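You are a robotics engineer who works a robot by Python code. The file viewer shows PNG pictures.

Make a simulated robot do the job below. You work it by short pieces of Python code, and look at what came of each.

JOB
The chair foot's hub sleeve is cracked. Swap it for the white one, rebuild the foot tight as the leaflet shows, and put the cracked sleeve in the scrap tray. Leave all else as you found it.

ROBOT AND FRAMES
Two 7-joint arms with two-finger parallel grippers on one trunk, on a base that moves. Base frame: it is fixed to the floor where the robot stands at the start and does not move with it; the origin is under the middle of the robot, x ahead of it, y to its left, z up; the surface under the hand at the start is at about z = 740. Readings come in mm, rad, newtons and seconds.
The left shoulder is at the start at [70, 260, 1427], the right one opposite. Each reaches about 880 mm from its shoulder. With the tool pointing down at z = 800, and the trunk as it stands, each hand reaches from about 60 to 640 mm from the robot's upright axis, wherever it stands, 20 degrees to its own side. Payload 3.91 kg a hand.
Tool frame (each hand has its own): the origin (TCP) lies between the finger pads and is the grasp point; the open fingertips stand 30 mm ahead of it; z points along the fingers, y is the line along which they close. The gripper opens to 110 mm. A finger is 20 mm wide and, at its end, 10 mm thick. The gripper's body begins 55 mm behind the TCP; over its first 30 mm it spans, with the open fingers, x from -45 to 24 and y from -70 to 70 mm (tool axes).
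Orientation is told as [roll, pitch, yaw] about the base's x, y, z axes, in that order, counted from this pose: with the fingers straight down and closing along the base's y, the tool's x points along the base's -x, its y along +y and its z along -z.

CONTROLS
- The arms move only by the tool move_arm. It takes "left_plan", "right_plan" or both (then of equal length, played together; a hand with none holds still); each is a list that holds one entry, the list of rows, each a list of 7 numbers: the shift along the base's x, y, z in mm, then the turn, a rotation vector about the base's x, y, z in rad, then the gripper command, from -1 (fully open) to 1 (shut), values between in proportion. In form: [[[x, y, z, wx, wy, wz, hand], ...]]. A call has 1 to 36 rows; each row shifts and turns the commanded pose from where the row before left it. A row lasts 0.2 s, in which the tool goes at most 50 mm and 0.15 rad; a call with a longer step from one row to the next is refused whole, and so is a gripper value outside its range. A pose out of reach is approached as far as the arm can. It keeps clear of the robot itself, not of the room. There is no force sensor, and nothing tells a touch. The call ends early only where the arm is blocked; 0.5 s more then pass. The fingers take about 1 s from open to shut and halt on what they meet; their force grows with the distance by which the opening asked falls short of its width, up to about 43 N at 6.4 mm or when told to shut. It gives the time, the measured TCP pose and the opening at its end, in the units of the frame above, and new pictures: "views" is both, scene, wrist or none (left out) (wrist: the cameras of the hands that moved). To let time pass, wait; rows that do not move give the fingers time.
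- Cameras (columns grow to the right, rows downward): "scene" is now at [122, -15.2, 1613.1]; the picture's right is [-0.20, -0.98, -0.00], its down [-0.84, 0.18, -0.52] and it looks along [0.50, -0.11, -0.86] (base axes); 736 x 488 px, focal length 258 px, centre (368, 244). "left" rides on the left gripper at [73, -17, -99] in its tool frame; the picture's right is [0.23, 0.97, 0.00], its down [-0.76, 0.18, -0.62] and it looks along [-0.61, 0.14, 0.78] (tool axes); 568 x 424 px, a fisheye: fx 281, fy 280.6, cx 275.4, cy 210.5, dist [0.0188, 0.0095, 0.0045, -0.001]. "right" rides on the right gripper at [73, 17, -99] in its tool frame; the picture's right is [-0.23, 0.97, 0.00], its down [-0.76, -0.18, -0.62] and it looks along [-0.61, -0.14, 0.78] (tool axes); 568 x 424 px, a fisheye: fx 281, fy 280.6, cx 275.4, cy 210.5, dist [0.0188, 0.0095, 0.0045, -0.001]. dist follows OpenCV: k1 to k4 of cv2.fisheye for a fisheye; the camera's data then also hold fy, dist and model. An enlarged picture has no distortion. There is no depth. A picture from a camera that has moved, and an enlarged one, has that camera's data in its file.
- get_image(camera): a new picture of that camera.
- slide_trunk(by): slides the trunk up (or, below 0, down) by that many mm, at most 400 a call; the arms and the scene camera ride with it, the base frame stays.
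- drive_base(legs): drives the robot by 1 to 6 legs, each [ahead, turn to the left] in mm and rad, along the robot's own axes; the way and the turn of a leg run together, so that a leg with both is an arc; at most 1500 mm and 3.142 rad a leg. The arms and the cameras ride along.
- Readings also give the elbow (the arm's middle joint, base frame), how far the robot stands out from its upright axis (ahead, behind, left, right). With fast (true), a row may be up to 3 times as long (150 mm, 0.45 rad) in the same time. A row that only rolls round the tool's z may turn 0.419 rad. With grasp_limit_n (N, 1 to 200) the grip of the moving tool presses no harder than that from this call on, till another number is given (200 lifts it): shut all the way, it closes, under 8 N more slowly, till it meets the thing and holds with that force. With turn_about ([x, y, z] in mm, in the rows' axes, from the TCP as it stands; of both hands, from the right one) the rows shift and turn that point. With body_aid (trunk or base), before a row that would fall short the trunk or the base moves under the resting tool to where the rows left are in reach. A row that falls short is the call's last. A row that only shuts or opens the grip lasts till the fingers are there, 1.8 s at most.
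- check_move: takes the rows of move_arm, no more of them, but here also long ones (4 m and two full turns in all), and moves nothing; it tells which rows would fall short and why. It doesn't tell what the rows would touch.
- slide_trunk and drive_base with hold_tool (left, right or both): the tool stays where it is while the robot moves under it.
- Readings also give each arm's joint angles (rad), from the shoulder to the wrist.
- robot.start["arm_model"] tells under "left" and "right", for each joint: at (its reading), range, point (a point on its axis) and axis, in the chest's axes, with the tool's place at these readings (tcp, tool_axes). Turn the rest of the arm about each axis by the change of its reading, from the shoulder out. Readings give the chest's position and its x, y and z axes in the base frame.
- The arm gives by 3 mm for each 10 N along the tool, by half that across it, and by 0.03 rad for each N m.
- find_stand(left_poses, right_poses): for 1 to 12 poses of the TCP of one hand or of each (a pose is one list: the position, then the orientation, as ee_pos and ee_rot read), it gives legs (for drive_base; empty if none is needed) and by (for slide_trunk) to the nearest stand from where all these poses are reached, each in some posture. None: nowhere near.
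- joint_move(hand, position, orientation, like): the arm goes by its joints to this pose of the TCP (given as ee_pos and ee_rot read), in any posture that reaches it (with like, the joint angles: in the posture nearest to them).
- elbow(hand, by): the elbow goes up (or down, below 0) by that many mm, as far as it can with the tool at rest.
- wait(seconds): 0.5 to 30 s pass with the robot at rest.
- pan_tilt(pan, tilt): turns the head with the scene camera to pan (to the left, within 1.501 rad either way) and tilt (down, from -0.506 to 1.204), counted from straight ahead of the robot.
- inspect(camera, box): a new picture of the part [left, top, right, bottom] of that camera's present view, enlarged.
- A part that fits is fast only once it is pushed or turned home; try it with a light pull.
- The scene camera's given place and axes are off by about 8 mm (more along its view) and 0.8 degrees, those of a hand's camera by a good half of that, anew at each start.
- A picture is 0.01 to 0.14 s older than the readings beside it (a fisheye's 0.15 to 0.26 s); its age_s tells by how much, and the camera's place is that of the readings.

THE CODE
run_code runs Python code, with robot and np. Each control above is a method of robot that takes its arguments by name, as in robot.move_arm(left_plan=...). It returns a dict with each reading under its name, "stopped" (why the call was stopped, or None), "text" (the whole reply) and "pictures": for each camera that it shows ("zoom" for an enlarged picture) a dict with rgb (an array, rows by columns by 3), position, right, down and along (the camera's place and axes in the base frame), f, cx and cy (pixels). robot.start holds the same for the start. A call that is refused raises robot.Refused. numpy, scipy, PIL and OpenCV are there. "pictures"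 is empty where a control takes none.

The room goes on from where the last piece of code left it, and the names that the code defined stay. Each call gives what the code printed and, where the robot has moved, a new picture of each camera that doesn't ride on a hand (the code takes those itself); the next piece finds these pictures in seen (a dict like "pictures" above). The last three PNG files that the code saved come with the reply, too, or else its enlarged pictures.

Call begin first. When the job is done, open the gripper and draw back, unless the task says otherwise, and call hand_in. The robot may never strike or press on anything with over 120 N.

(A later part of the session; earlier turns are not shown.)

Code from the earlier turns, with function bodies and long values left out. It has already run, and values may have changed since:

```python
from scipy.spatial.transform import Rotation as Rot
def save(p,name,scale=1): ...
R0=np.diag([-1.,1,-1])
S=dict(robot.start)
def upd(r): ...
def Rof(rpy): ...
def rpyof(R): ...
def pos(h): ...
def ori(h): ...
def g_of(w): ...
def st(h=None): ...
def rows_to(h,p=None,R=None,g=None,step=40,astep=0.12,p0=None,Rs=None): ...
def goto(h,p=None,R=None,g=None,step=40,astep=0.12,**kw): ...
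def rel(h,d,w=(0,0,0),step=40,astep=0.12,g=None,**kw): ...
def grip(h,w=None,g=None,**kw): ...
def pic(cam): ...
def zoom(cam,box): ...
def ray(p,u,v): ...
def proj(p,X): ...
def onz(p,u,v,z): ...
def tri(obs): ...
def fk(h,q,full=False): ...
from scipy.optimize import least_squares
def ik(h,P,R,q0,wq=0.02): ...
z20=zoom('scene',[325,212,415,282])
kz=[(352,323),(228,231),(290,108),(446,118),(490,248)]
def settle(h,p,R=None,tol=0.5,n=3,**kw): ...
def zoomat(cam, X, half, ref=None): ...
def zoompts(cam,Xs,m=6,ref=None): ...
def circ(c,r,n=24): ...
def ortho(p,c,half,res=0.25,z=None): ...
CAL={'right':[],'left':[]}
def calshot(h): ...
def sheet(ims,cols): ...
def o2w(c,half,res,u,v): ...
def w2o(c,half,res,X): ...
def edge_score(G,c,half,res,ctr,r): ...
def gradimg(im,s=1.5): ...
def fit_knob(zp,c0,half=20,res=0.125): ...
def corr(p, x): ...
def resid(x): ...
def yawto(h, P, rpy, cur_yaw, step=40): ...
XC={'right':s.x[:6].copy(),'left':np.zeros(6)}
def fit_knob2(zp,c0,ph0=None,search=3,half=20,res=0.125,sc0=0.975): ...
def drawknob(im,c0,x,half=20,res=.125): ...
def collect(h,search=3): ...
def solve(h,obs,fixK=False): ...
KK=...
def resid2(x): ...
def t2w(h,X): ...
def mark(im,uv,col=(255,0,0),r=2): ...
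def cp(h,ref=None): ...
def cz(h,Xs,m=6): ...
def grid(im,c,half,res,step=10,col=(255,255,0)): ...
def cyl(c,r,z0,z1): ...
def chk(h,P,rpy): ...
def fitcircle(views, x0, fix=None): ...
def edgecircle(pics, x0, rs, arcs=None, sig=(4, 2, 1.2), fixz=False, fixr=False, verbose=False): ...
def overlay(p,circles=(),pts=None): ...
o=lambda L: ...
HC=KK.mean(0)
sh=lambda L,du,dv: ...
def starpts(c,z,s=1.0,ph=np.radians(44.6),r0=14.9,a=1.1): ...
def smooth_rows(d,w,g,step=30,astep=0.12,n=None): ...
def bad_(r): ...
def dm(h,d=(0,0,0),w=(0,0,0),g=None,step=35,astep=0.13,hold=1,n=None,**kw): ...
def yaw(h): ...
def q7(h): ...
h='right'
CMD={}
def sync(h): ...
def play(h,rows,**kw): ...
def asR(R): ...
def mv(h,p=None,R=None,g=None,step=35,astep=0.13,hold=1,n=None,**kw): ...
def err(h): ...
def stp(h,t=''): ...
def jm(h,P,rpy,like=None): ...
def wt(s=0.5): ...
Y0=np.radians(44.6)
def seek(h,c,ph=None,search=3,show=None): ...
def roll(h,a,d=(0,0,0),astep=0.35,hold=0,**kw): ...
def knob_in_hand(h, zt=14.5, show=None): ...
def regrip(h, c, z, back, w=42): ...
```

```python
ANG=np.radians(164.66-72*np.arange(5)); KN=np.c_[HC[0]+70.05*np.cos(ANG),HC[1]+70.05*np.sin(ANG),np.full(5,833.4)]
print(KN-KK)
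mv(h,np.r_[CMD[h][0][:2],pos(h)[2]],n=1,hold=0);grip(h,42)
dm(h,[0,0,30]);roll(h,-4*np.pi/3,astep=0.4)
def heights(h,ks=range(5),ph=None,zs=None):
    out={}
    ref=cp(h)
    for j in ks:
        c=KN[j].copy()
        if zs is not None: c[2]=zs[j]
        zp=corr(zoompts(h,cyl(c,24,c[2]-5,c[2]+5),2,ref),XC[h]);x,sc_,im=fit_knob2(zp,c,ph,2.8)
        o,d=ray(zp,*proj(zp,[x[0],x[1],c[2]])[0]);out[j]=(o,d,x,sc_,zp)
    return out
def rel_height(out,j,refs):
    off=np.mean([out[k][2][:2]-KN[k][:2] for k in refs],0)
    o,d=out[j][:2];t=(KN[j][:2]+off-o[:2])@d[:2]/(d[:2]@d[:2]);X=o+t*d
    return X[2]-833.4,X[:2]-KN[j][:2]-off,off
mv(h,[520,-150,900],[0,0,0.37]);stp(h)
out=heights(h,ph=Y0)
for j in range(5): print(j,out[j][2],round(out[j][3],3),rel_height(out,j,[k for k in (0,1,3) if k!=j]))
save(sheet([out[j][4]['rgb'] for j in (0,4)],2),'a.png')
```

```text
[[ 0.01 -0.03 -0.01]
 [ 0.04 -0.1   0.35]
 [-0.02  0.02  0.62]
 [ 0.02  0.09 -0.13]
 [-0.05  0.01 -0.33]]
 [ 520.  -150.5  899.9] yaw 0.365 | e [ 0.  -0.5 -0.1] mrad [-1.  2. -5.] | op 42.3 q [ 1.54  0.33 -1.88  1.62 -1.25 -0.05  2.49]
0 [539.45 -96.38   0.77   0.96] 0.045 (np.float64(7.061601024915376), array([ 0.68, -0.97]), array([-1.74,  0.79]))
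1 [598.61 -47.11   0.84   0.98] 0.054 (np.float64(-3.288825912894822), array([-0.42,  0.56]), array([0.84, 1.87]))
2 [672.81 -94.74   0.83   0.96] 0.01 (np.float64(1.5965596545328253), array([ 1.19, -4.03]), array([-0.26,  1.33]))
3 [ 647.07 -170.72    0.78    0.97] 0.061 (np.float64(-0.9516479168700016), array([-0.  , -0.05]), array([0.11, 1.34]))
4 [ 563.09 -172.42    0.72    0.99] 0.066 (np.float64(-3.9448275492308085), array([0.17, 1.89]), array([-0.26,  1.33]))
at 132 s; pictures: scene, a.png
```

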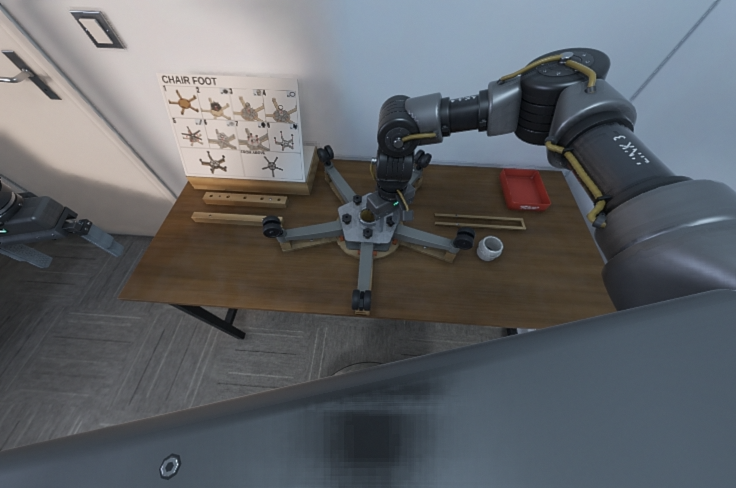

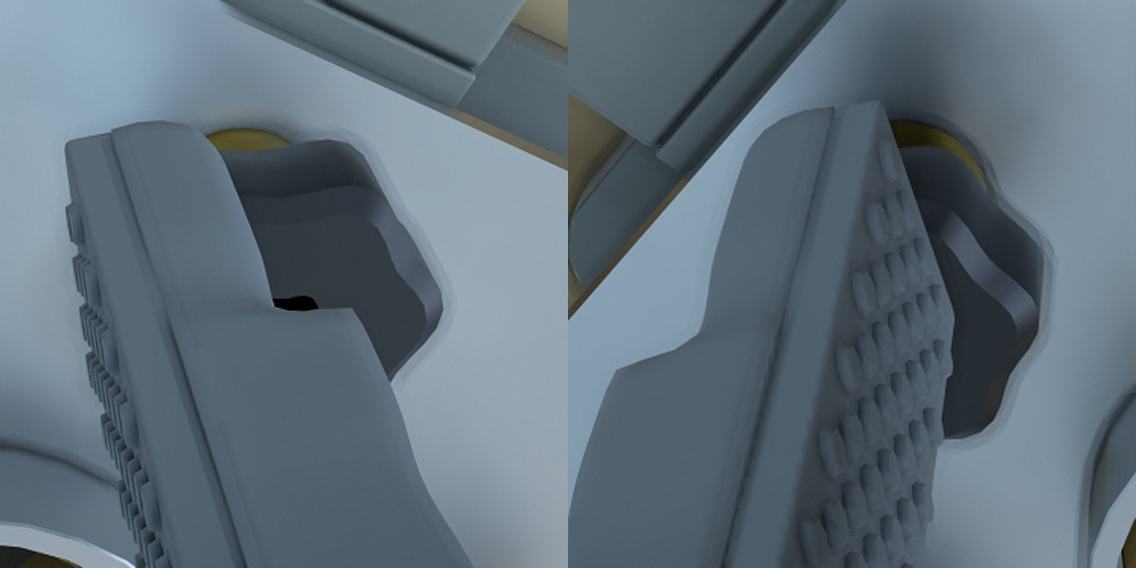

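```python
mv(h,[490,-162,885],[0,-0.5,0.37],g=-1.0);stp(h);wt()
out=heights(h,ph=Y0)
for j in range(5): print(j,out[j][2],round(out[j][3],3),rel_height(out,j,[k for k in (0,1,3) if k!=j]))
z4=cz(h,cyl(KK[4],22,795,835),2);z0=cz(h,cyl(KK[0],22,795,835),2)
save(sheet([z4['rgb'],z0['rgb']],2),'a.png')
```

```text
[ 489.2 -162.5  885.8] yaw 0.367 | e [-0.8 -0.5  0.8] mrad [-2.  2. -3.] | op 109.8 q [ 1.4   0.57 -1.89  2.07 -0.97 -0.75  2.52]
0 [537.02 -97.7    0.77   0.97] 0.116 (np.float64(0.3432629380512253), array([-0.27,  0.49]), array([0.03, 0.34]))
1 [600.14 -47.23   0.79   0.97] 0.107 (np.float64(-0.7086431554103001), array([-0.12,  0.2 ]), array([0.63, 0.82]))
2 [668.88 -92.38   0.78   0.97] 0.111 (np.float64(-0.41857243822380497), array([-0.  ,  0.01]), array([0.11, 0.59]))
3 [ 649.08 -171.5     0.79    0.97] 0.105 (np.float64(0.5332709773280158), array([ 0.01, -0.16]), array([-0.34,  0.62]))
4 [ 569.91 -174.77    0.77    1.  ] 0.109 (np.float64(2.268667295457817), array([-0.02,  0.2 ]), array([0.11, 0.59]))
at 134 s; pictures: scene, a.png
```

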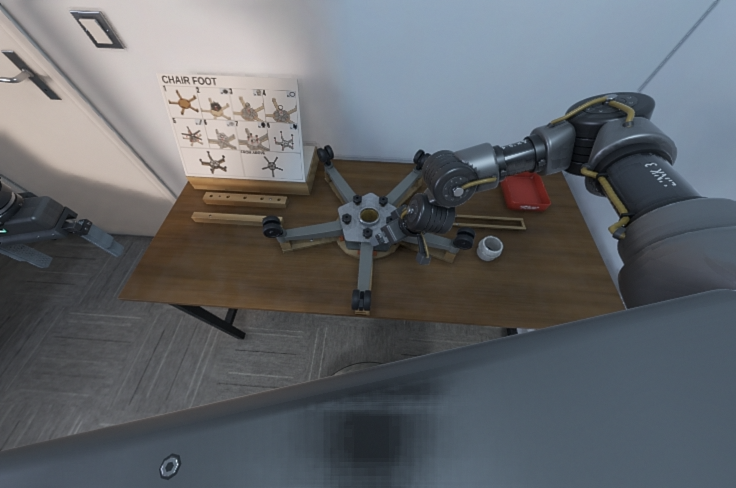

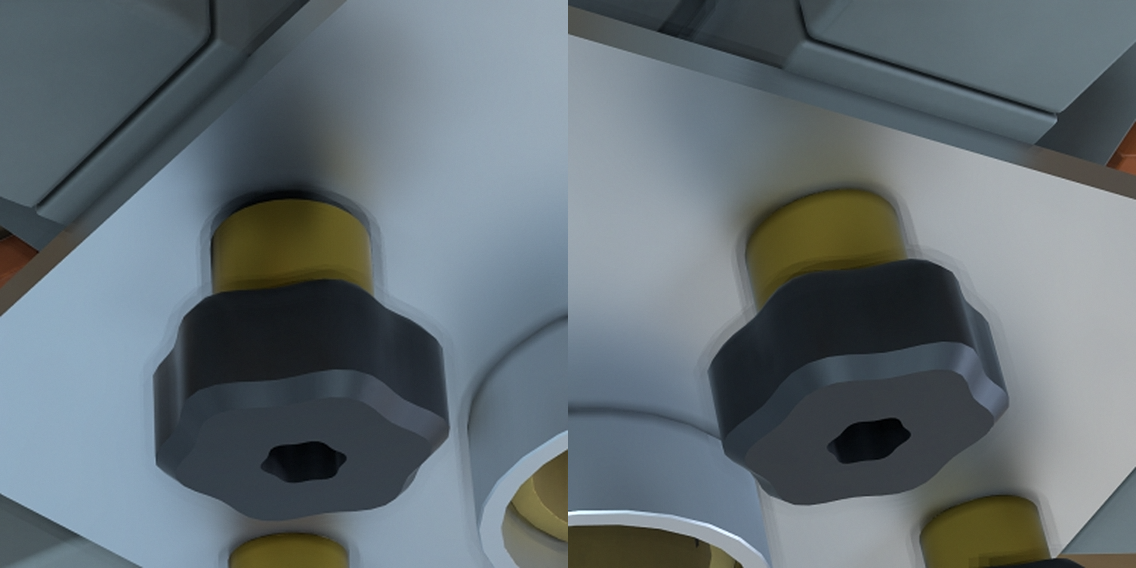

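```python
STROKE=4*np.pi/3;PITCH=1.5
def pulltest(h,d=5.0):
    z0=pos(h)[2]
    dm(h,[0,0,z0+d-CMD[h][0][2]],n=2,hold=2)
    return pos(h)[2]-z0
def unscrew(h,c,turned,maxs=6,first=True):
    # hand is above the knob at yaw Y0 with the fingers at 42 mm
    for s_ in range(maxs):
        z=849+PITCH*turned/(2*np.pi)
        if s_==0 and first:
            mv(h,np.r_[c[:2],z],n=4);grip(h,g=1.0)
        else: regrip(h,c,z,-STROKE)
        op=S[h+'_opening']
        if not 28<op<33: stp(h,'odd grip');return turned,None
        za=pos(h)[2]
        dm(h,[0,0,za+1.0-CMD[h][0][2]],n=1,hold=0)
        ok=roll(h,STROKE,[0,0,PITCH*STROKE/2/np.pi],astep=0.4,hold=1);turned+=STROKE
        zb=pos(h)[2];e=err(h)
        if not ok: stp(h,'stopped');return turned,None
        up=pulltest(h)
        print('turned %d deg; op %.1f->%.1f z %.1f->%.1f; pull followed %.1f'%(np.degrees(turned),op,S[h+'_opening'],za,zb,up),e[0].round(1),(e[1]*1000).round(0))
        if up>2.2: return turned,True
    return turned,False
mv(h,np.r_[KN[4][:2],895],[0,0,Y0],g=g_of(42));mv(h,np.r_[KN[4][:2],872]);stp(h)
turned,free=unscrew(h,KN[4],2*STROKE,maxs=4);print(np.degrees(turned),free)
print(knob_in_hand(h,show='a.png')[:3])
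```

```text
[ 565.6 -176.8  871.1] yaw 0.780 | e [-0.2 -0.9 -0.9] mrad [-3.  3.  2.] | op 41.9 q [ 1.5   0.32 -1.94  1.38 -1.18  0.01  1.87]
turned 720 deg; op 30.5->30.5 z 850.5->852.0; pull followed 0.0 [-0.5  0.8 -0.5] [3. 3. 1.]
turned 959 deg; op 30.4->30.4 z 850.9->851.9; pull followed 0.0 [-0.4 -0.5 -1. ] [-1.  2. -3.]
turned 1199 deg; op 30.4->30.4 z 852.9->851.8; pull followed 0.1 [ 0.3  0.4 -3.1] [-1.  2. -3.]
turned 1439 deg; op 30.3->30.3 z 854.4->855.3; pull followed 0.0 [-0.3  0.6 -1.1] [-2.  1.  2.]
1439.9999999999998 False
(array([ 1.06,  0.98, 14.5 ]), array([ 566.22, -174.14,    0.77,    0.96]), np.float64(0.1070447485111421))
at 177 s; pictures: scene, a.png
```

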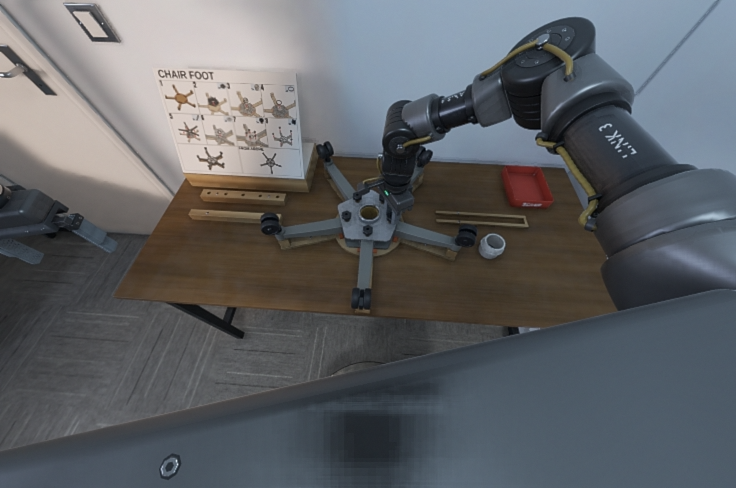

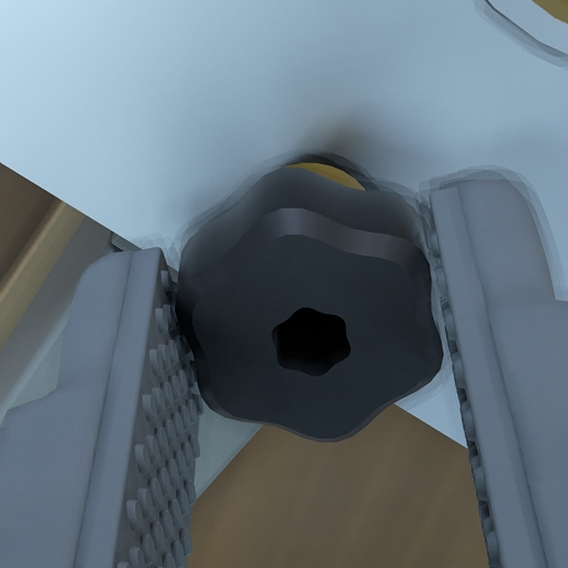

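```python
mv(h,np.r_[CMD[h][0][:2],pos(h)[2]],n=1,hold=0);grip(h,42);stp(h)
for k in range(8):
    dm(h,[0,0,1.0],n=1,hold=2);stp(h)
dm(h,[0,0,30]);roll(h,-STROKE,astep=0.4)
mv(h,[490,-162,885],[0,-0.5,0.37],g=-1.0);stp(h);wt()
out=heights(h,ph=Y0,zs=[833.4]*4+[838.5])
for j in range(5): print(j,out[j][2],round(out[j][3],3),rel_height(out,j,[k for k in (0,1,3) if k!=j]))
z4=cz(h,cyl(KK[4],22,795,840),2);z0=cz(h,cyl(KK[0],22,795,840),2)
save(sheet([z4['rgb'],z0['rgb']],2),'a.png')
```

```text
[ 566.3 -174.9  855.2] yaw -1.314 | e [ 0.5  1.  -0.1] mrad [-1.  4.  2.] | op 42.1 q [ 1.63  0.24 -2.23  1.43 -0.94  0.14 -2.18]
 [ 565.9 -174.9  854.8] yaw -1.314 | e [ 0.1  1.  -1.5] mrad [-1.  4.  2.] | op 42.1 q [ 1.63  0.24 -2.23  1.43 -0.94  0.15 -2.18]
 [ 565.3 -173.6  856.4] yaw -1.314 | e [-0.5  2.3 -0.9] mrad [-1.  4.  2.] | op 42.1 q [ 1.64  0.25 -2.23  1.44 -0.94  0.14 -2.18]
 [ 565.5 -175.   857.1] yaw -1.314 | e [-0.3  0.9 -1.2] mrad [-1.  4.  2.] | op 42.1 q [ 1.64  0.25 -2.23  1.44 -0.94  0.15 -2.18]
 [ 566.1 -176.   859.1] yaw -1.314 | e [ 0.3 -0.1 -0.2] mrad [-1.  4.  2.] | op 42.1 q [ 1.64  0.25 -2.23  1.44 -0.94  0.15 -2.18]
 [ 565.4 -175.7  860.9] yaw -1.314 | e [-0.4  0.2  0.6] mrad [-1.  4.  2.] | op 42.1 q [ 1.64  0.25 -2.23  1.44 -0.94  0.15 -2.18]
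 [ 566.6 -175.4  861.6] yaw -1.314 | e [0.8 0.5 0.3] mrad [-1.  4.  2.] | op 42.1 q [ 1.64  0.25 -2.23  1.44 -0.94  0.15 -2.18]
 [ 566.3 -176.3  861.3] yaw -1.314 | e [ 0.5 -0.4 -1. ] mrad [-1.  4.  2.] | op 42.1 q [ 1.65  0.25 -2.23  1.44 -0.95  0.15 -2.18]
 [ 564.8 -175.8  862.9] yaw -1.314 | e [-1.   0.1 -0.4] mrad [-1.  4.  2.] | op 42.1 q [ 1.65  0.25 -2.23  1.44 -0.95  0.15 -2.18]
 [ 489.7 -163.2  885.3] yaw 0.364 | e [-0.3 -1.2  0.3] mrad [ 1.  4. -5.] | op 109.6 q [ 1.39  0.58 -1.85  2.08 -1.02 -0.75  2.54]
0 [534.94 -97.11   0.78   0.97] 0.116 (np.float64(0.415529701579203), array([-0.13,  0.23]), array([-2.3 ,  1.12]))
1 [598.05 -46.7    0.79   0.97] 0.108 (np.float64(-0.6702562397692873), array([ 0.07, -0.11]), array([-1.7 ,  1.64]))
2 [666.61 -91.63   0.78   0.97] 0.112 (np.float64(-0.40610202789900995), array([-0.01,  0.02]), array([-2.14,  1.31]))
3 [ 646.5  -170.47    0.79    0.97] 0.106 (np.float64(0.35374728052931914), array([-0.02,  0.29]), array([-2.42,  1.18]))
4 [ 564.54 -174.01    0.77    0.98] 0.11 (np.float64(5.597353849633805), array([-0.04,  0.45]), array([-2.14,  1.31]))
at 191 s; pictures: scene, a.png
```

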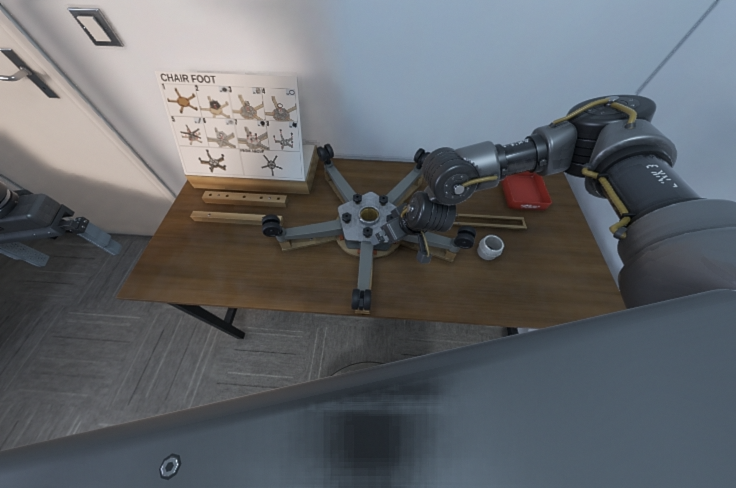

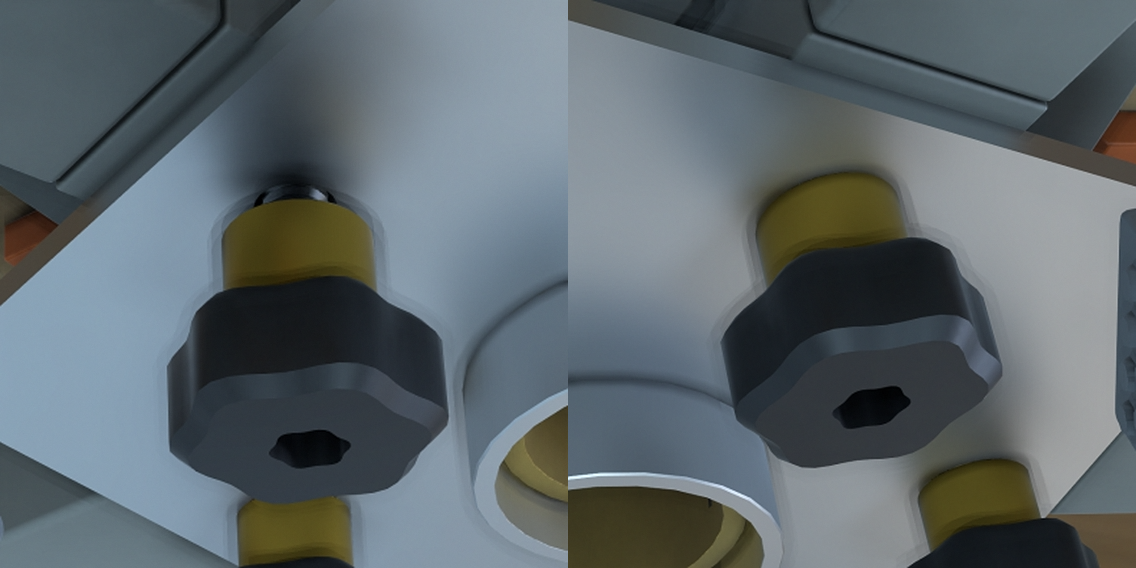

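```python
PITCH=1.3
mv(h,np.r_[KN[4][:2],895],[0,0,Y0],g=g_of(42));mv(h,np.r_[KN[4][:2],876]);stp(h)
turned,free=unscrew(h,KN[4],turned,maxs=6);print(np.degrees(turned),free);stp(h)
print(knob_in_hand(h,show='a.png')[:3])
```

```text
[ 565.9 -175.6  876.8] yaw 0.776 | e [0.1 0.3 0.8] mrad [ 2. -1. -2.] | op 42.1 q [ 1.5   0.33 -1.91  1.4  -1.2  -0.    1.88]
turned 1679 deg; op 30.4->30.4 z 854.3->855.9; pull followed 4.5 [ 1.   0.2 -0.3] [-2.  1.  1.]
1679.9999999999998 True
 [ 565.3 -177.4  860.4] yaw -1.315 | e [-0.5 -1.5 -0.5] mrad [-2.  1.  1.] | op 30.4 q [ 1.62  0.26 -2.21  1.43 -0.96  0.13 -2.2 ]
(array([ 1.78,  2.15, 14.49]), array([ 566.91, -175.17,    0.77,    0.99]), np.float64(0.10848964561385291))
at 201 s; pictures: scene, a.png
```

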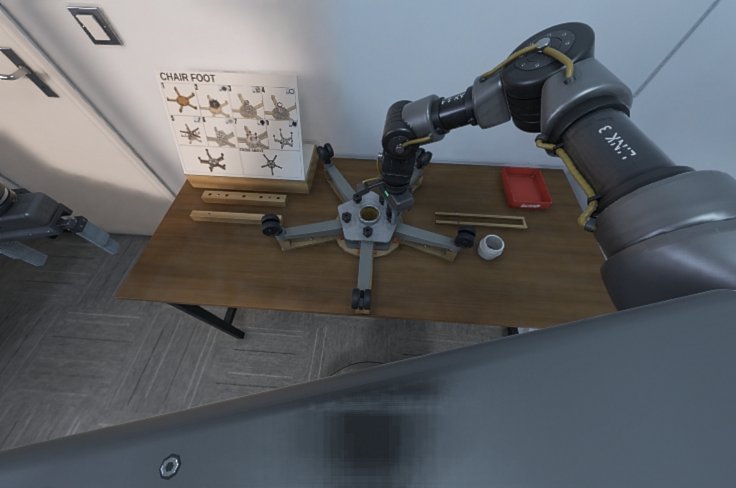

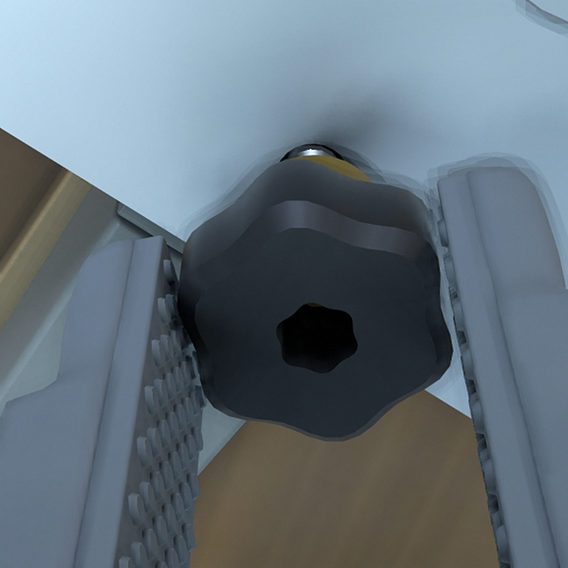

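```python
dm(h,[0,0,6],n=3);stp(h)
dm(h,[0,0,30],n=4);stp(h)
print(knob_in_hand(h,show='a.png')[:3])
s1=cz(h,cyl(KN[4],14,800,825),2);save(s1,'b.png')
zs=zoom('scene',[335,175,425,245])
save(zs,'c.png')
```

```text
[ 567.  -175.3  867. ] yaw -1.315 | e [1.2 0.6 0.1] mrad [-2.  1.  1.] | op 30.4 q [ 1.63  0.26 -2.2   1.44 -0.97  0.13 -2.19]
 [ 564.1 -175.6  897.1] yaw -1.315 | e [-1.7  0.3  0.2] mrad [-4. -0.  1.] | op 30.4 q [ 1.69  0.27 -2.18  1.5  -1.01  0.15 -2.17]
(array([ 2.29,  2.36, 14.49]), array([ 565.8 , -172.85,    0.78,    0.97]), np.float64(0.11342455638401497))
at 203 s; pictures: scene, a.png, b.png, c.png
```

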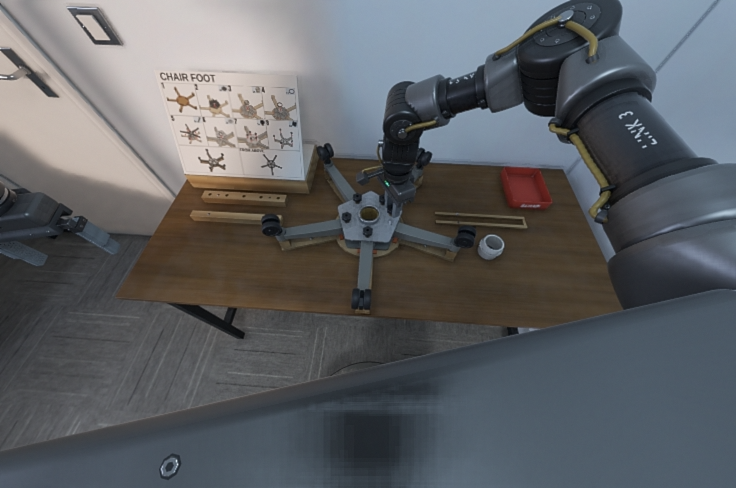

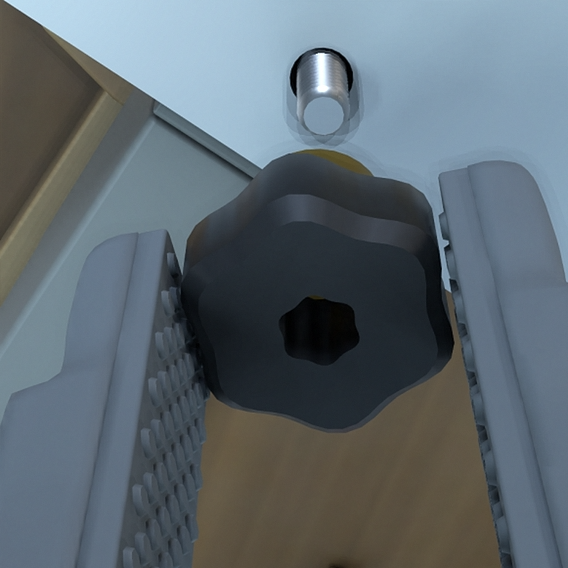

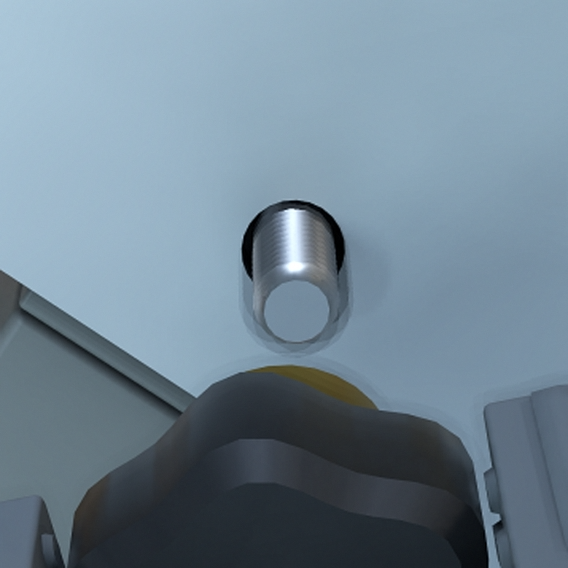

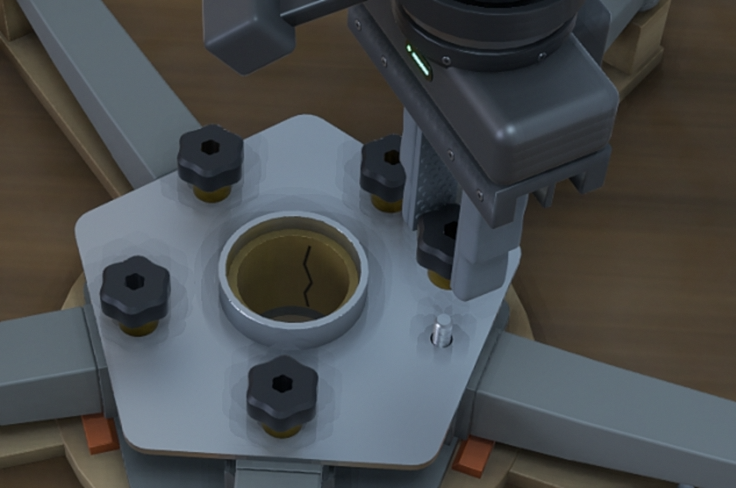

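```python
def zalong(p,u,v,xy):
    o,d=ray(p,u,v);t=(np.array(xy[:2])-o[:2])@d[:2]/(d[:2]@d[:2]);return o+t*d
hole=fitcircle([(s1,[(293,200),(242,250),(345,245),(262,211),(325,210)])],[KN[4][0],KN[4][1],805,5],fix=[2]);print(hole)
print('tip',zalong(s1,297,311,hole[0]));print(fitcircle([(s1,[(297,280),(264,311),(330,311),(297,342)])],[hole[0][0],hole[0][1],820,3],fix=[0,1]))
sc=robot.start['pictures']['scene']
# scene camera correction from known points
zs_obs=[(z20,uv,KN[j]) for j,uv in enumerate(kz)]
sc0=robot.start['pictures']['scene']
def f(x):
    o=[]
    for p,uv,X in zs_obs: o+=list((proj(corr(p,x),X)[0]-uv)/p['f']*1000)
    for uv,X in [((410+336/5.257*1,180+358/4.07-0),None)][:0]: pass
    return np.r_[o,x[:3]/8,x[3:]/0.014]
XS=least_squares(f,np.zeros(6),x_scale=[1,1,1,.002,.002,.002]).x;print(XS[:3],np.degrees(XS[3:]))
zt=corr(zoom('scene',[110,130,630,340]),XS)
c=[600,-150,742];im=ortho(zt,c,800,1.25);im=grid(im,c,800,1.25,100)
save(im[240:1040],'a.png')
```

```text
(array([ 567.2 , -175.41,  805.  ,    5.01]), np.float64(0.01))
tip [ 567.33 -175.4   819.14]
(array([ 567.2 , -175.41,  819.21,    3.02]), np.float64(0.15))
[-1.66 -2.38 -2.04] [ 0.51 -0.03 -0.43]
at 203 s; pictures: a.png
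```

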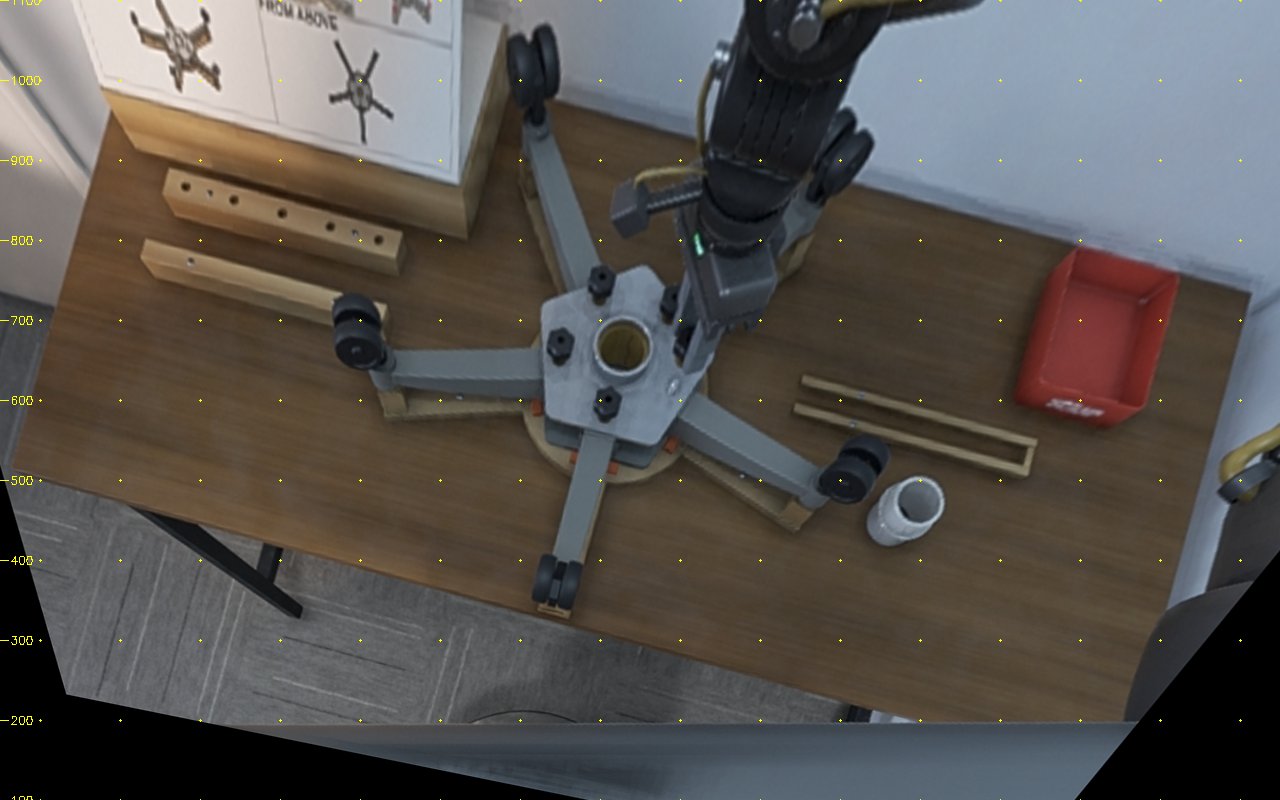

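```python
TY=np.radians(-15.35);UX=np.array([np.cos(TY),np.sin(TY)]);UY=np.array([-np.sin(TY),np.cos(TY)])
SLOT=[np.array([580.5,-417.1])-UY*s_ for s_ in (175,120,65,10,-45)];print(np.array(SLOT))
YS=TY+np.pi/2
def chk(h,P,rpy):
    rows=rows_to(h,P,rpy,p0=CMD[h][0],Rs=CMD[h][1],step=48,astep=0.14)
    t=robot.check_move(**{h+'_plan':[rows]})['text']
    if 'short' in t: print(P,t); return False
    return True
def touchdown(h,zstart,zmin,stepz=1.0,thr=2.3,verbose=False):
    mv(h,np.r_[CMD[h][0][:2],zstart],step=20)
    while CMD[h][0][2]>zmin+1e-6:
        dm(h,[0,0,-stepz],n=1,hold=0)
        if verbose: stp(h)
        if err(h)[0][2]>thr: return True
    return False
dm(h,[0,0,45]);roll(h,YS-(Y0+STROKE),astep=0.35);stp(h)
if chk(h,np.r_[SLOT[0],940],[0,0,YS]):
    mv(h,np.r_[SLOT[0],940],[0,0,YS]);stp(h)
    if chk(h,np.r_[SLOT[0],785],[0,0,YS]):
        mv(h,np.r_[SLOT[0],815]);stp(h);print(S['right_elbow'])
        p=cp(h);zz=cz(h,cyl(SLOT[0],45,742,800));save(overlay(zz,[(*SLOT[0],742,9)]),'a.png');print(knob_in_hand(h)[:3])
```

```text
[[ 534.17 -585.86]
 [ 548.73 -532.82]
 [ 563.29 -479.78]
 [ 577.85 -426.74]
 [ 592.41 -373.71]]
 [ 565.9 -176.2  942.8] yaw 1.301 | e [ 0.1 -0.3  0.9] mrad [-2. -0. -2.] | op 30.4 q [ 1.68  0.34 -1.96  1.51 -1.23  0.12  1.44]
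 [ 533.9 -587.3  940.4] yaw 1.303 | e [-0.3 -1.4  0.4] mrad [-3.  1.  0.] | op 30.4 q [ 1.73  0.96 -2.16  1.14 -1.19  0.27  0.46]
 [ 532.4 -586.   815.5] yaw 1.303 | e [-1.8 -0.1  0.5] mrad [-3.  1.  0.] | op 30.4 q [ 1.41  0.86 -2.12  0.92 -0.95  0.3   0.45]
[331.8, -531.6, 1202.3]
(array([-0.64, -0.4 , 14.5 ]), array([ 532.94, -585.53,    0.26,    0.97]), np.float64(0.11835461999559416))
at 213 s; pictures: scene, a.png
```

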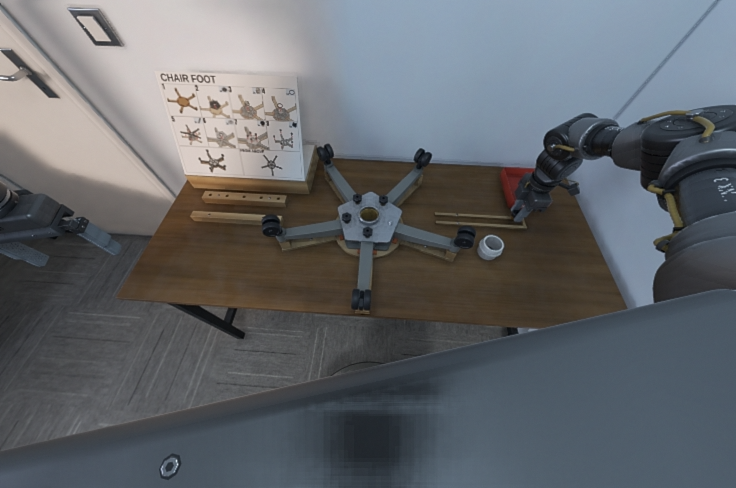

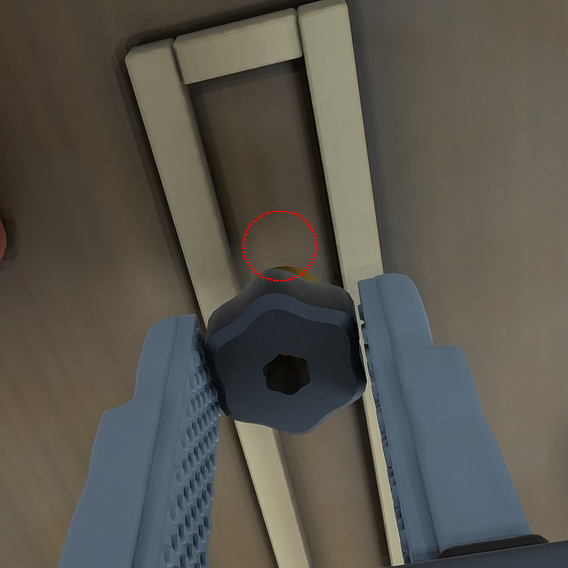

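```python
Ps=[];Cs=[]
for c in CAL['right']:
    Ps.append(c['R'].T@(c['ref']['position']-c['p']));Cs.append(c['R'].T@np.c_[c['ref']['right'],c['ref']['down'],c['ref']['along']])
MOUNT={'right':(np.median(Ps,0),Rot.from_matrix(np.array(Cs)).mean().as_matrix())};print(MOUNT,np.std(Ps,0))
def tpic(h,p):
    # the same picture, posed as if the TCP were at the origin with zero orientation (R0)
    q=dict(p);q['position']=R0@MOUNT[h][0];q['right'],q['down'],q['along']=(R0@MOUNT[h][1]).T
    return corr(q,XC[h])
def tzoom(h,X,m=0):
    ref=tpic(h,REF[h]);return tpic(h,zoompts(h,X,m,ref))
REF={'right':pic('right')}
def knob_in_hand(h,zt=16,show=None):
    zp=tzoom(h,np.array([[x,y,-z] for x in(-24,24) for y in(-24,24) for z in (10,45)]))
    x,sc_,im=fit_knob2(zp,np.array([0,0,-zt]),None,3.2)
    if show: save(zp,show)
    return np.round(x,3),round(sc_,3),zp     # x[:2]: hand frame, as base axes at yaw 0
print(knob_in_hand(h)[:2])
print(touchdown(h,792,780,verbose=True))
print(knob_in_hand(h,show='a.png')[:2])
```

```text
{'right': (array([ 73.34,  17.57, -98.19]), array([[-0.23, -0.76, -0.61],
       [ 0.97, -0.18, -0.14],
       [ 0.  , -0.62,  0.78]]))} [0.89 0.67 0.82]
(array([ 1.06,  0.88, -0.  ,  0.99]), np.float64(0.119))
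 [ 534.5 -587.2  791.5] yaw 1.303 | e [ 0.3 -1.3  0.5] mrad [-3.  1.  0.] | op 30.4 q [ 1.35  0.83 -2.12  0.85 -0.91  0.32  0.44]
 [ 533.9 -586.4  791.4] yaw 1.303 | e [-0.3 -0.5  1.4] mrad [-3.  1.  0.] | op 30.4 q [ 1.34  0.82 -2.12  0.84 -0.9   0.32  0.44]
 [ 533.1 -586.9  789.9] yaw 1.303 | e [-1.1 -1.   0.9] mrad [-3.  1.  0.] | op 30.4 q [ 1.34  0.82 -2.12  0.83 -0.9   0.32  0.44]
 [ 533.9 -586.1  787.4] yaw 1.303 | e [-0.3 -0.2 -0.6] mrad [-3. -1.  0.] | op 30.4 q [ 1.33  0.82 -2.12  0.83 -0.9   0.32  0.44]
 [ 534.4 -586.1  786.1] yaw 1.303 | e [ 0.2 -0.2 -0.9] mrad [-3.  1.  0.] | op 30.4 q [ 1.33  0.81 -2.12  0.82 -0.9   0.33  0.44]
 [ 534.4 -586.1  786.1] yaw 1.303 | e [ 0.2 -0.2  0.1] mrad [-3. -1.  0.] | op 30.4 q [ 1.33  0.81 -2.12  0.82 -0.9   0.33  0.44]
 [ 533.  -585.9  785.3] yaw 1.304 | e [-1.2 -0.   0.3] mrad [-3. -1.  1.] | op 30.4 q [ 1.33  0.81 -2.12  0.82 -0.9   0.33  0.44]
 [ 534.2 -584.8  784.2] yaw 1.303 | e [0.  1.1 0.2] mrad [-3. -1.  0.] | op 30.4 q [ 1.32  0.81 -2.12  0.82 -0.89  0.33  0.44]
 [ 534.3 -585.3  784.2] yaw 1.303 | e [0.1 0.6 1.2] mrad [-3. -1.  0.] | op 30.4 q [ 1.32  0.81 -2.12  0.81 -0.89  0.33  0.44]
 [ 534.3 -585.3  784.2] yaw 1.303 | e [0.1 0.6 2.2] mrad [-5. -1.  0.] | op 30.4 q [ 1.32  0.81 -2.12  0.81 -0.89  0.33  0.44]
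 [ 534.4 -585.2  784.2] yaw 1.303 | e [0.2 0.7 3.2] mrad [-5. -1.  0.] | op 30.4 q [ 1.32  0.81 -2.12  0.81 -0.89  0.33  0.44]
True
(array([ 1.07,  0.89, -0.01,  0.98]), np.float64(0.116))
at 219 s; pictures: scene, a.png
```

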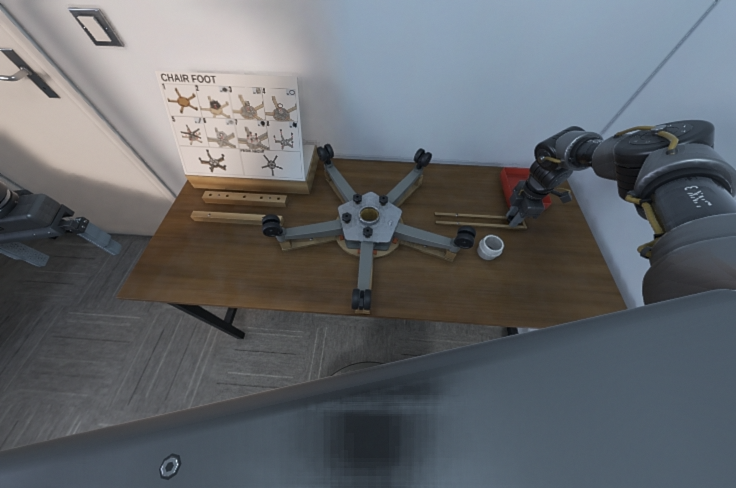

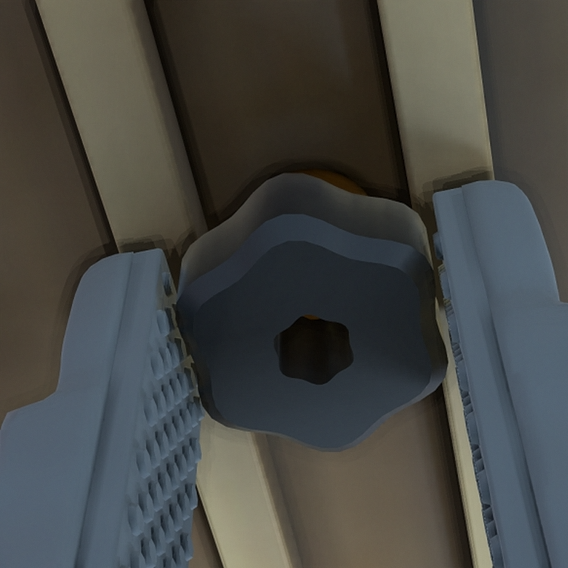

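```python
def posed(h,p,P,R):
    q=dict(p);q['position']=P+R@MOUNT[h][0];q['right'],q['down'],q['along']=(R@MOUNT[h][1]).T
    return corr(q,XC[h])
def zraw(h,Xs,m=4):
    ref=posed(h,REF[h],*CMD[h]);z=zoompts(h,Xs,m,ref);z['meas']=(pos(h),ori(h));z['cmd']=(CMD[h][0].copy(),CMD[h][1].copy());z['fk']=fk(h,S[h+'_joint angles']);return z
def variants(h,z):
    return dict(cam=corr(z,XC[h]),meas=posed(h,z,*z['meas']),cmd=posed(h,z,*z['cmd']),fk=posed(h,z,*z['fk']))
LOG=[]
def look_knob(h,c,ph=None,tag=None,search=3):
    z=zraw(h,cyl(c,26,c[2]-8,c[2]+4),2);v=variants(h,z)
    x,sc_,im=fit_knob2(v['cmd'],np.array(c,float),ph,search);uv=proj(v['cmd'],[x[0],x[1],c[2]])[0]
    o={k:onz(p,*uv,c[2])[:2] for k,p in v.items()}
    LOG.append((tag,np.array(c),o,z,uv))
    print('  knob',tag,{k:(a-c[:2]).round(1).tolist() for k,a in o.items()},'ph %.1f s %.3f sc %.3f'%(np.degrees(x[2])%60,x[3],sc_))
    return o,x,sc_,z
mv(h,np.r_[CMD[h][0][:2],784],n=1);grip(h,42)
dm(h,[0,0,30],n=4)
o,x,sc_,z=look_knob(h,np.r_[SLOT[0],769.5],tag='slot0');save(z,'a.png')
PARK=[(o['cmd'],x[2])]
dm(h,[0,0,120]);mv(h,np.r_[KN[3][:2],930],[0,0,Y0]);stp(h)
mv(h,np.r_[KN[3][:2],875]);stp(h)
o,x,sc_,z=look_knob(h,KN[3],Y0,3);save(z,'b.png')
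print(robot.check_move(right_plan=[smooth_rows([0,0,-26],[0,0,0],0.2,n=2)+smooth_rows([0,0,0],[0,0,STROKE],0.2,astep=0.4)])['text'])
```

```text
knob slot0 {'cam': [0.6, 2.2], 'meas': [-1.0, 1.2], 'cmd': [0.0, 1.5], 'fk': [-1.1, 0.4]} ph 14.6 s 0.983 sc 0.100
 [ 648.3 -172.9  929.6] yaw 0.776 | e [ 0.2 -0.9 -0.4] mrad [ 5.  2. -2.] | op 42.3 q [ 1.58  0.16 -1.95  0.93 -1.27  0.24  1.6 ]
 [ 648.3 -171.6  874.4] yaw 0.779 | e [ 0.2  0.4 -0.6] mrad [6. 3. 1.] | op 42.3 q [ 1.48  0.12 -1.98  0.82 -1.2   0.22  1.56]
  knob 3 {'cam': [-0.7, 1.5], 'meas': [-0.2, 1.9], 'cmd': [-0.1, 1.4], 'fk': [-0.6, 2.2]} ph 44.8 s 0.977 sc 0.100
every row is in reach
at 229 s; pictures: scene, a.png, b.png
```

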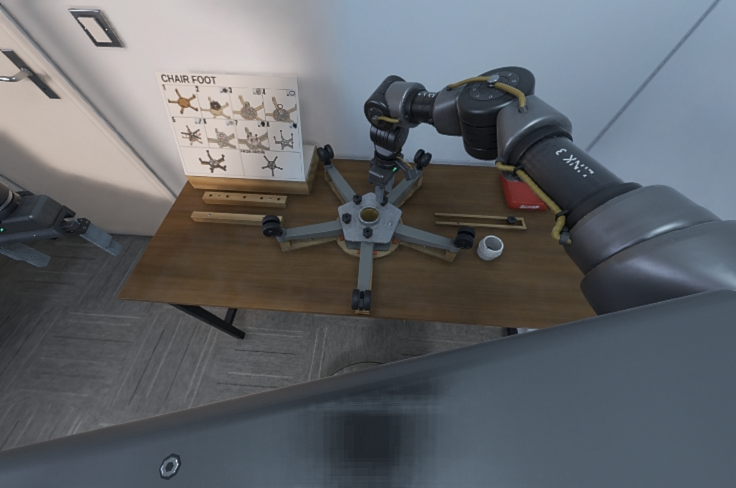

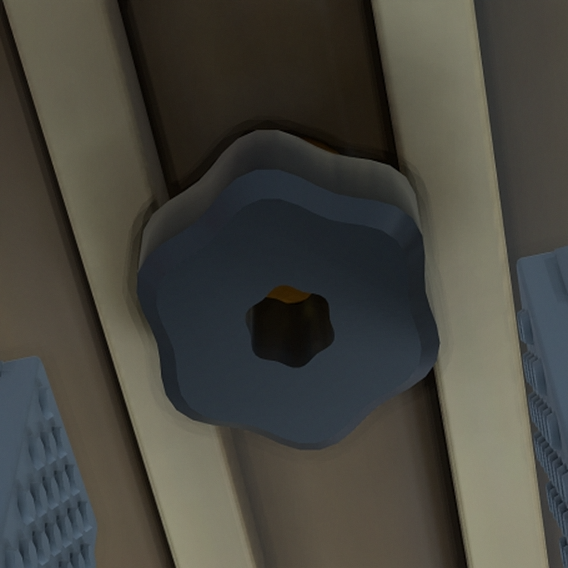

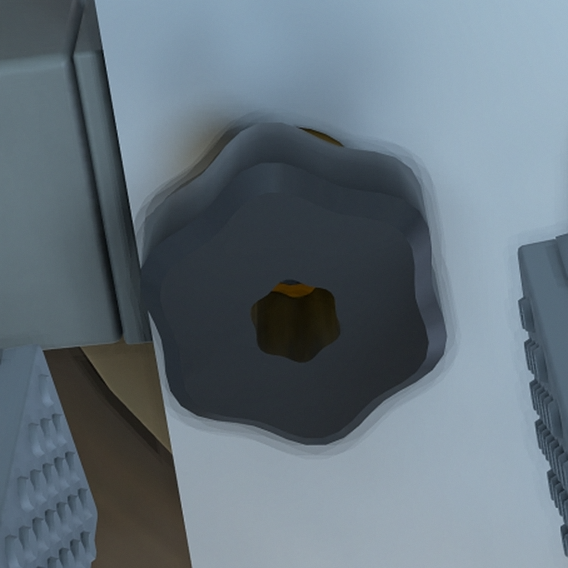

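```python
for a in (np.pi/2,np.pi/2,np.pi/3):
    roll(h,a,hold=1);stp(h);look_knob(h,KN[3],Y0,3)
roll(h,-STROKE,hold=1);stp(h);look_knob(h,KN[3],Y0,3)
for key in ('cmd','meas','cam','fk'):
    A=[];b=[]
    for tag,c,o,z,uv in LOG[1:]:
        M=(z['cmd'][1]@R0)[:2,:2];A.append(np.c_[np.eye(2),M]);b.append(o[key]-c[:2])
    A=np.vstack(A);b=np.concatenate(b);x=np.linalg.lstsq(A,b,rcond=None)[0];print(key,x,'rms',np.std(A@x-b).round(2))
```

```text
[ 648.3 -171.6  874.1] yaw 2.351 | e [ 0.2  0.4 -0.9] mrad [-1. -4.  2.] | op 42.3 q [ 1.56  0.1  -2.2   0.92 -1.04  0.35  0.14]
  knob 3 {'cam': [0.6, 1.0], 'meas': [-0.3, 0.2], 'cmd': [-1.0, 0.2], 'fk': [-1.4, 1.3]} ph 45.0 s 0.983 sc 0.114
 [ 648.2 -171.6  874.4] yaw -2.360 | e [ 0.1  0.4 -0.6] mrad [-1. -1.  3.] | op 42.3 q [ 1.56  0.09 -2.24  0.92 -1.    0.38 -1.41]
  knob 3 {'cam': [-1.1, -0.4], 'meas': [0.7, -0.7], 'cmd': [0.3, -1.3], 'fk': [-0.8, -1.0]} ph 43.3 s 0.986 sc 0.103
 [ 647.3 -171.   876. ] yaw -1.314 | e [-0.8  1.   1. ] mrad [-0. -2.  2.] | op 42.3 q [ 1.58  0.08 -2.28  0.94 -0.97  0.4  -2.42]
  knob 3 {'cam': [1.1, 1.1], 'meas': [0.0, -0.3], 'cmd': [0.7, -0.8], 'fk': [1.5, 0.1]} ph 44.7 s 0.974 sc 0.107
 [ 648.4 -172.8  874.3] yaw 0.773 | e [ 0.3 -0.8 -0.7] mrad [-1. -1. -5.] | op 42.3 q [ 1.44  0.12 -1.83  0.77 -1.28  0.11  1.47]
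  knob 3 {'cam': [-0.8, 0.6], 'meas': [0.3, 0.5], 'cmd': [0.2, 1.5], 'fk': [-0.4, 1.8]} ph 44.8 s 0.977 sc 0.100
cmd [0.07 0.07 0.91 0.82] rms 0.23
meas [0.12 0.24 0.45 0.54] rms 0.47
cam [-0.16  0.75  0.14  0.38] rms 0.7
fk [-0.31  0.73  1.05  0.98] rms 0.36
at 238 s; pictures: scene, 425_zoom.png, 427_zoom.png, 429_zoom.png
```

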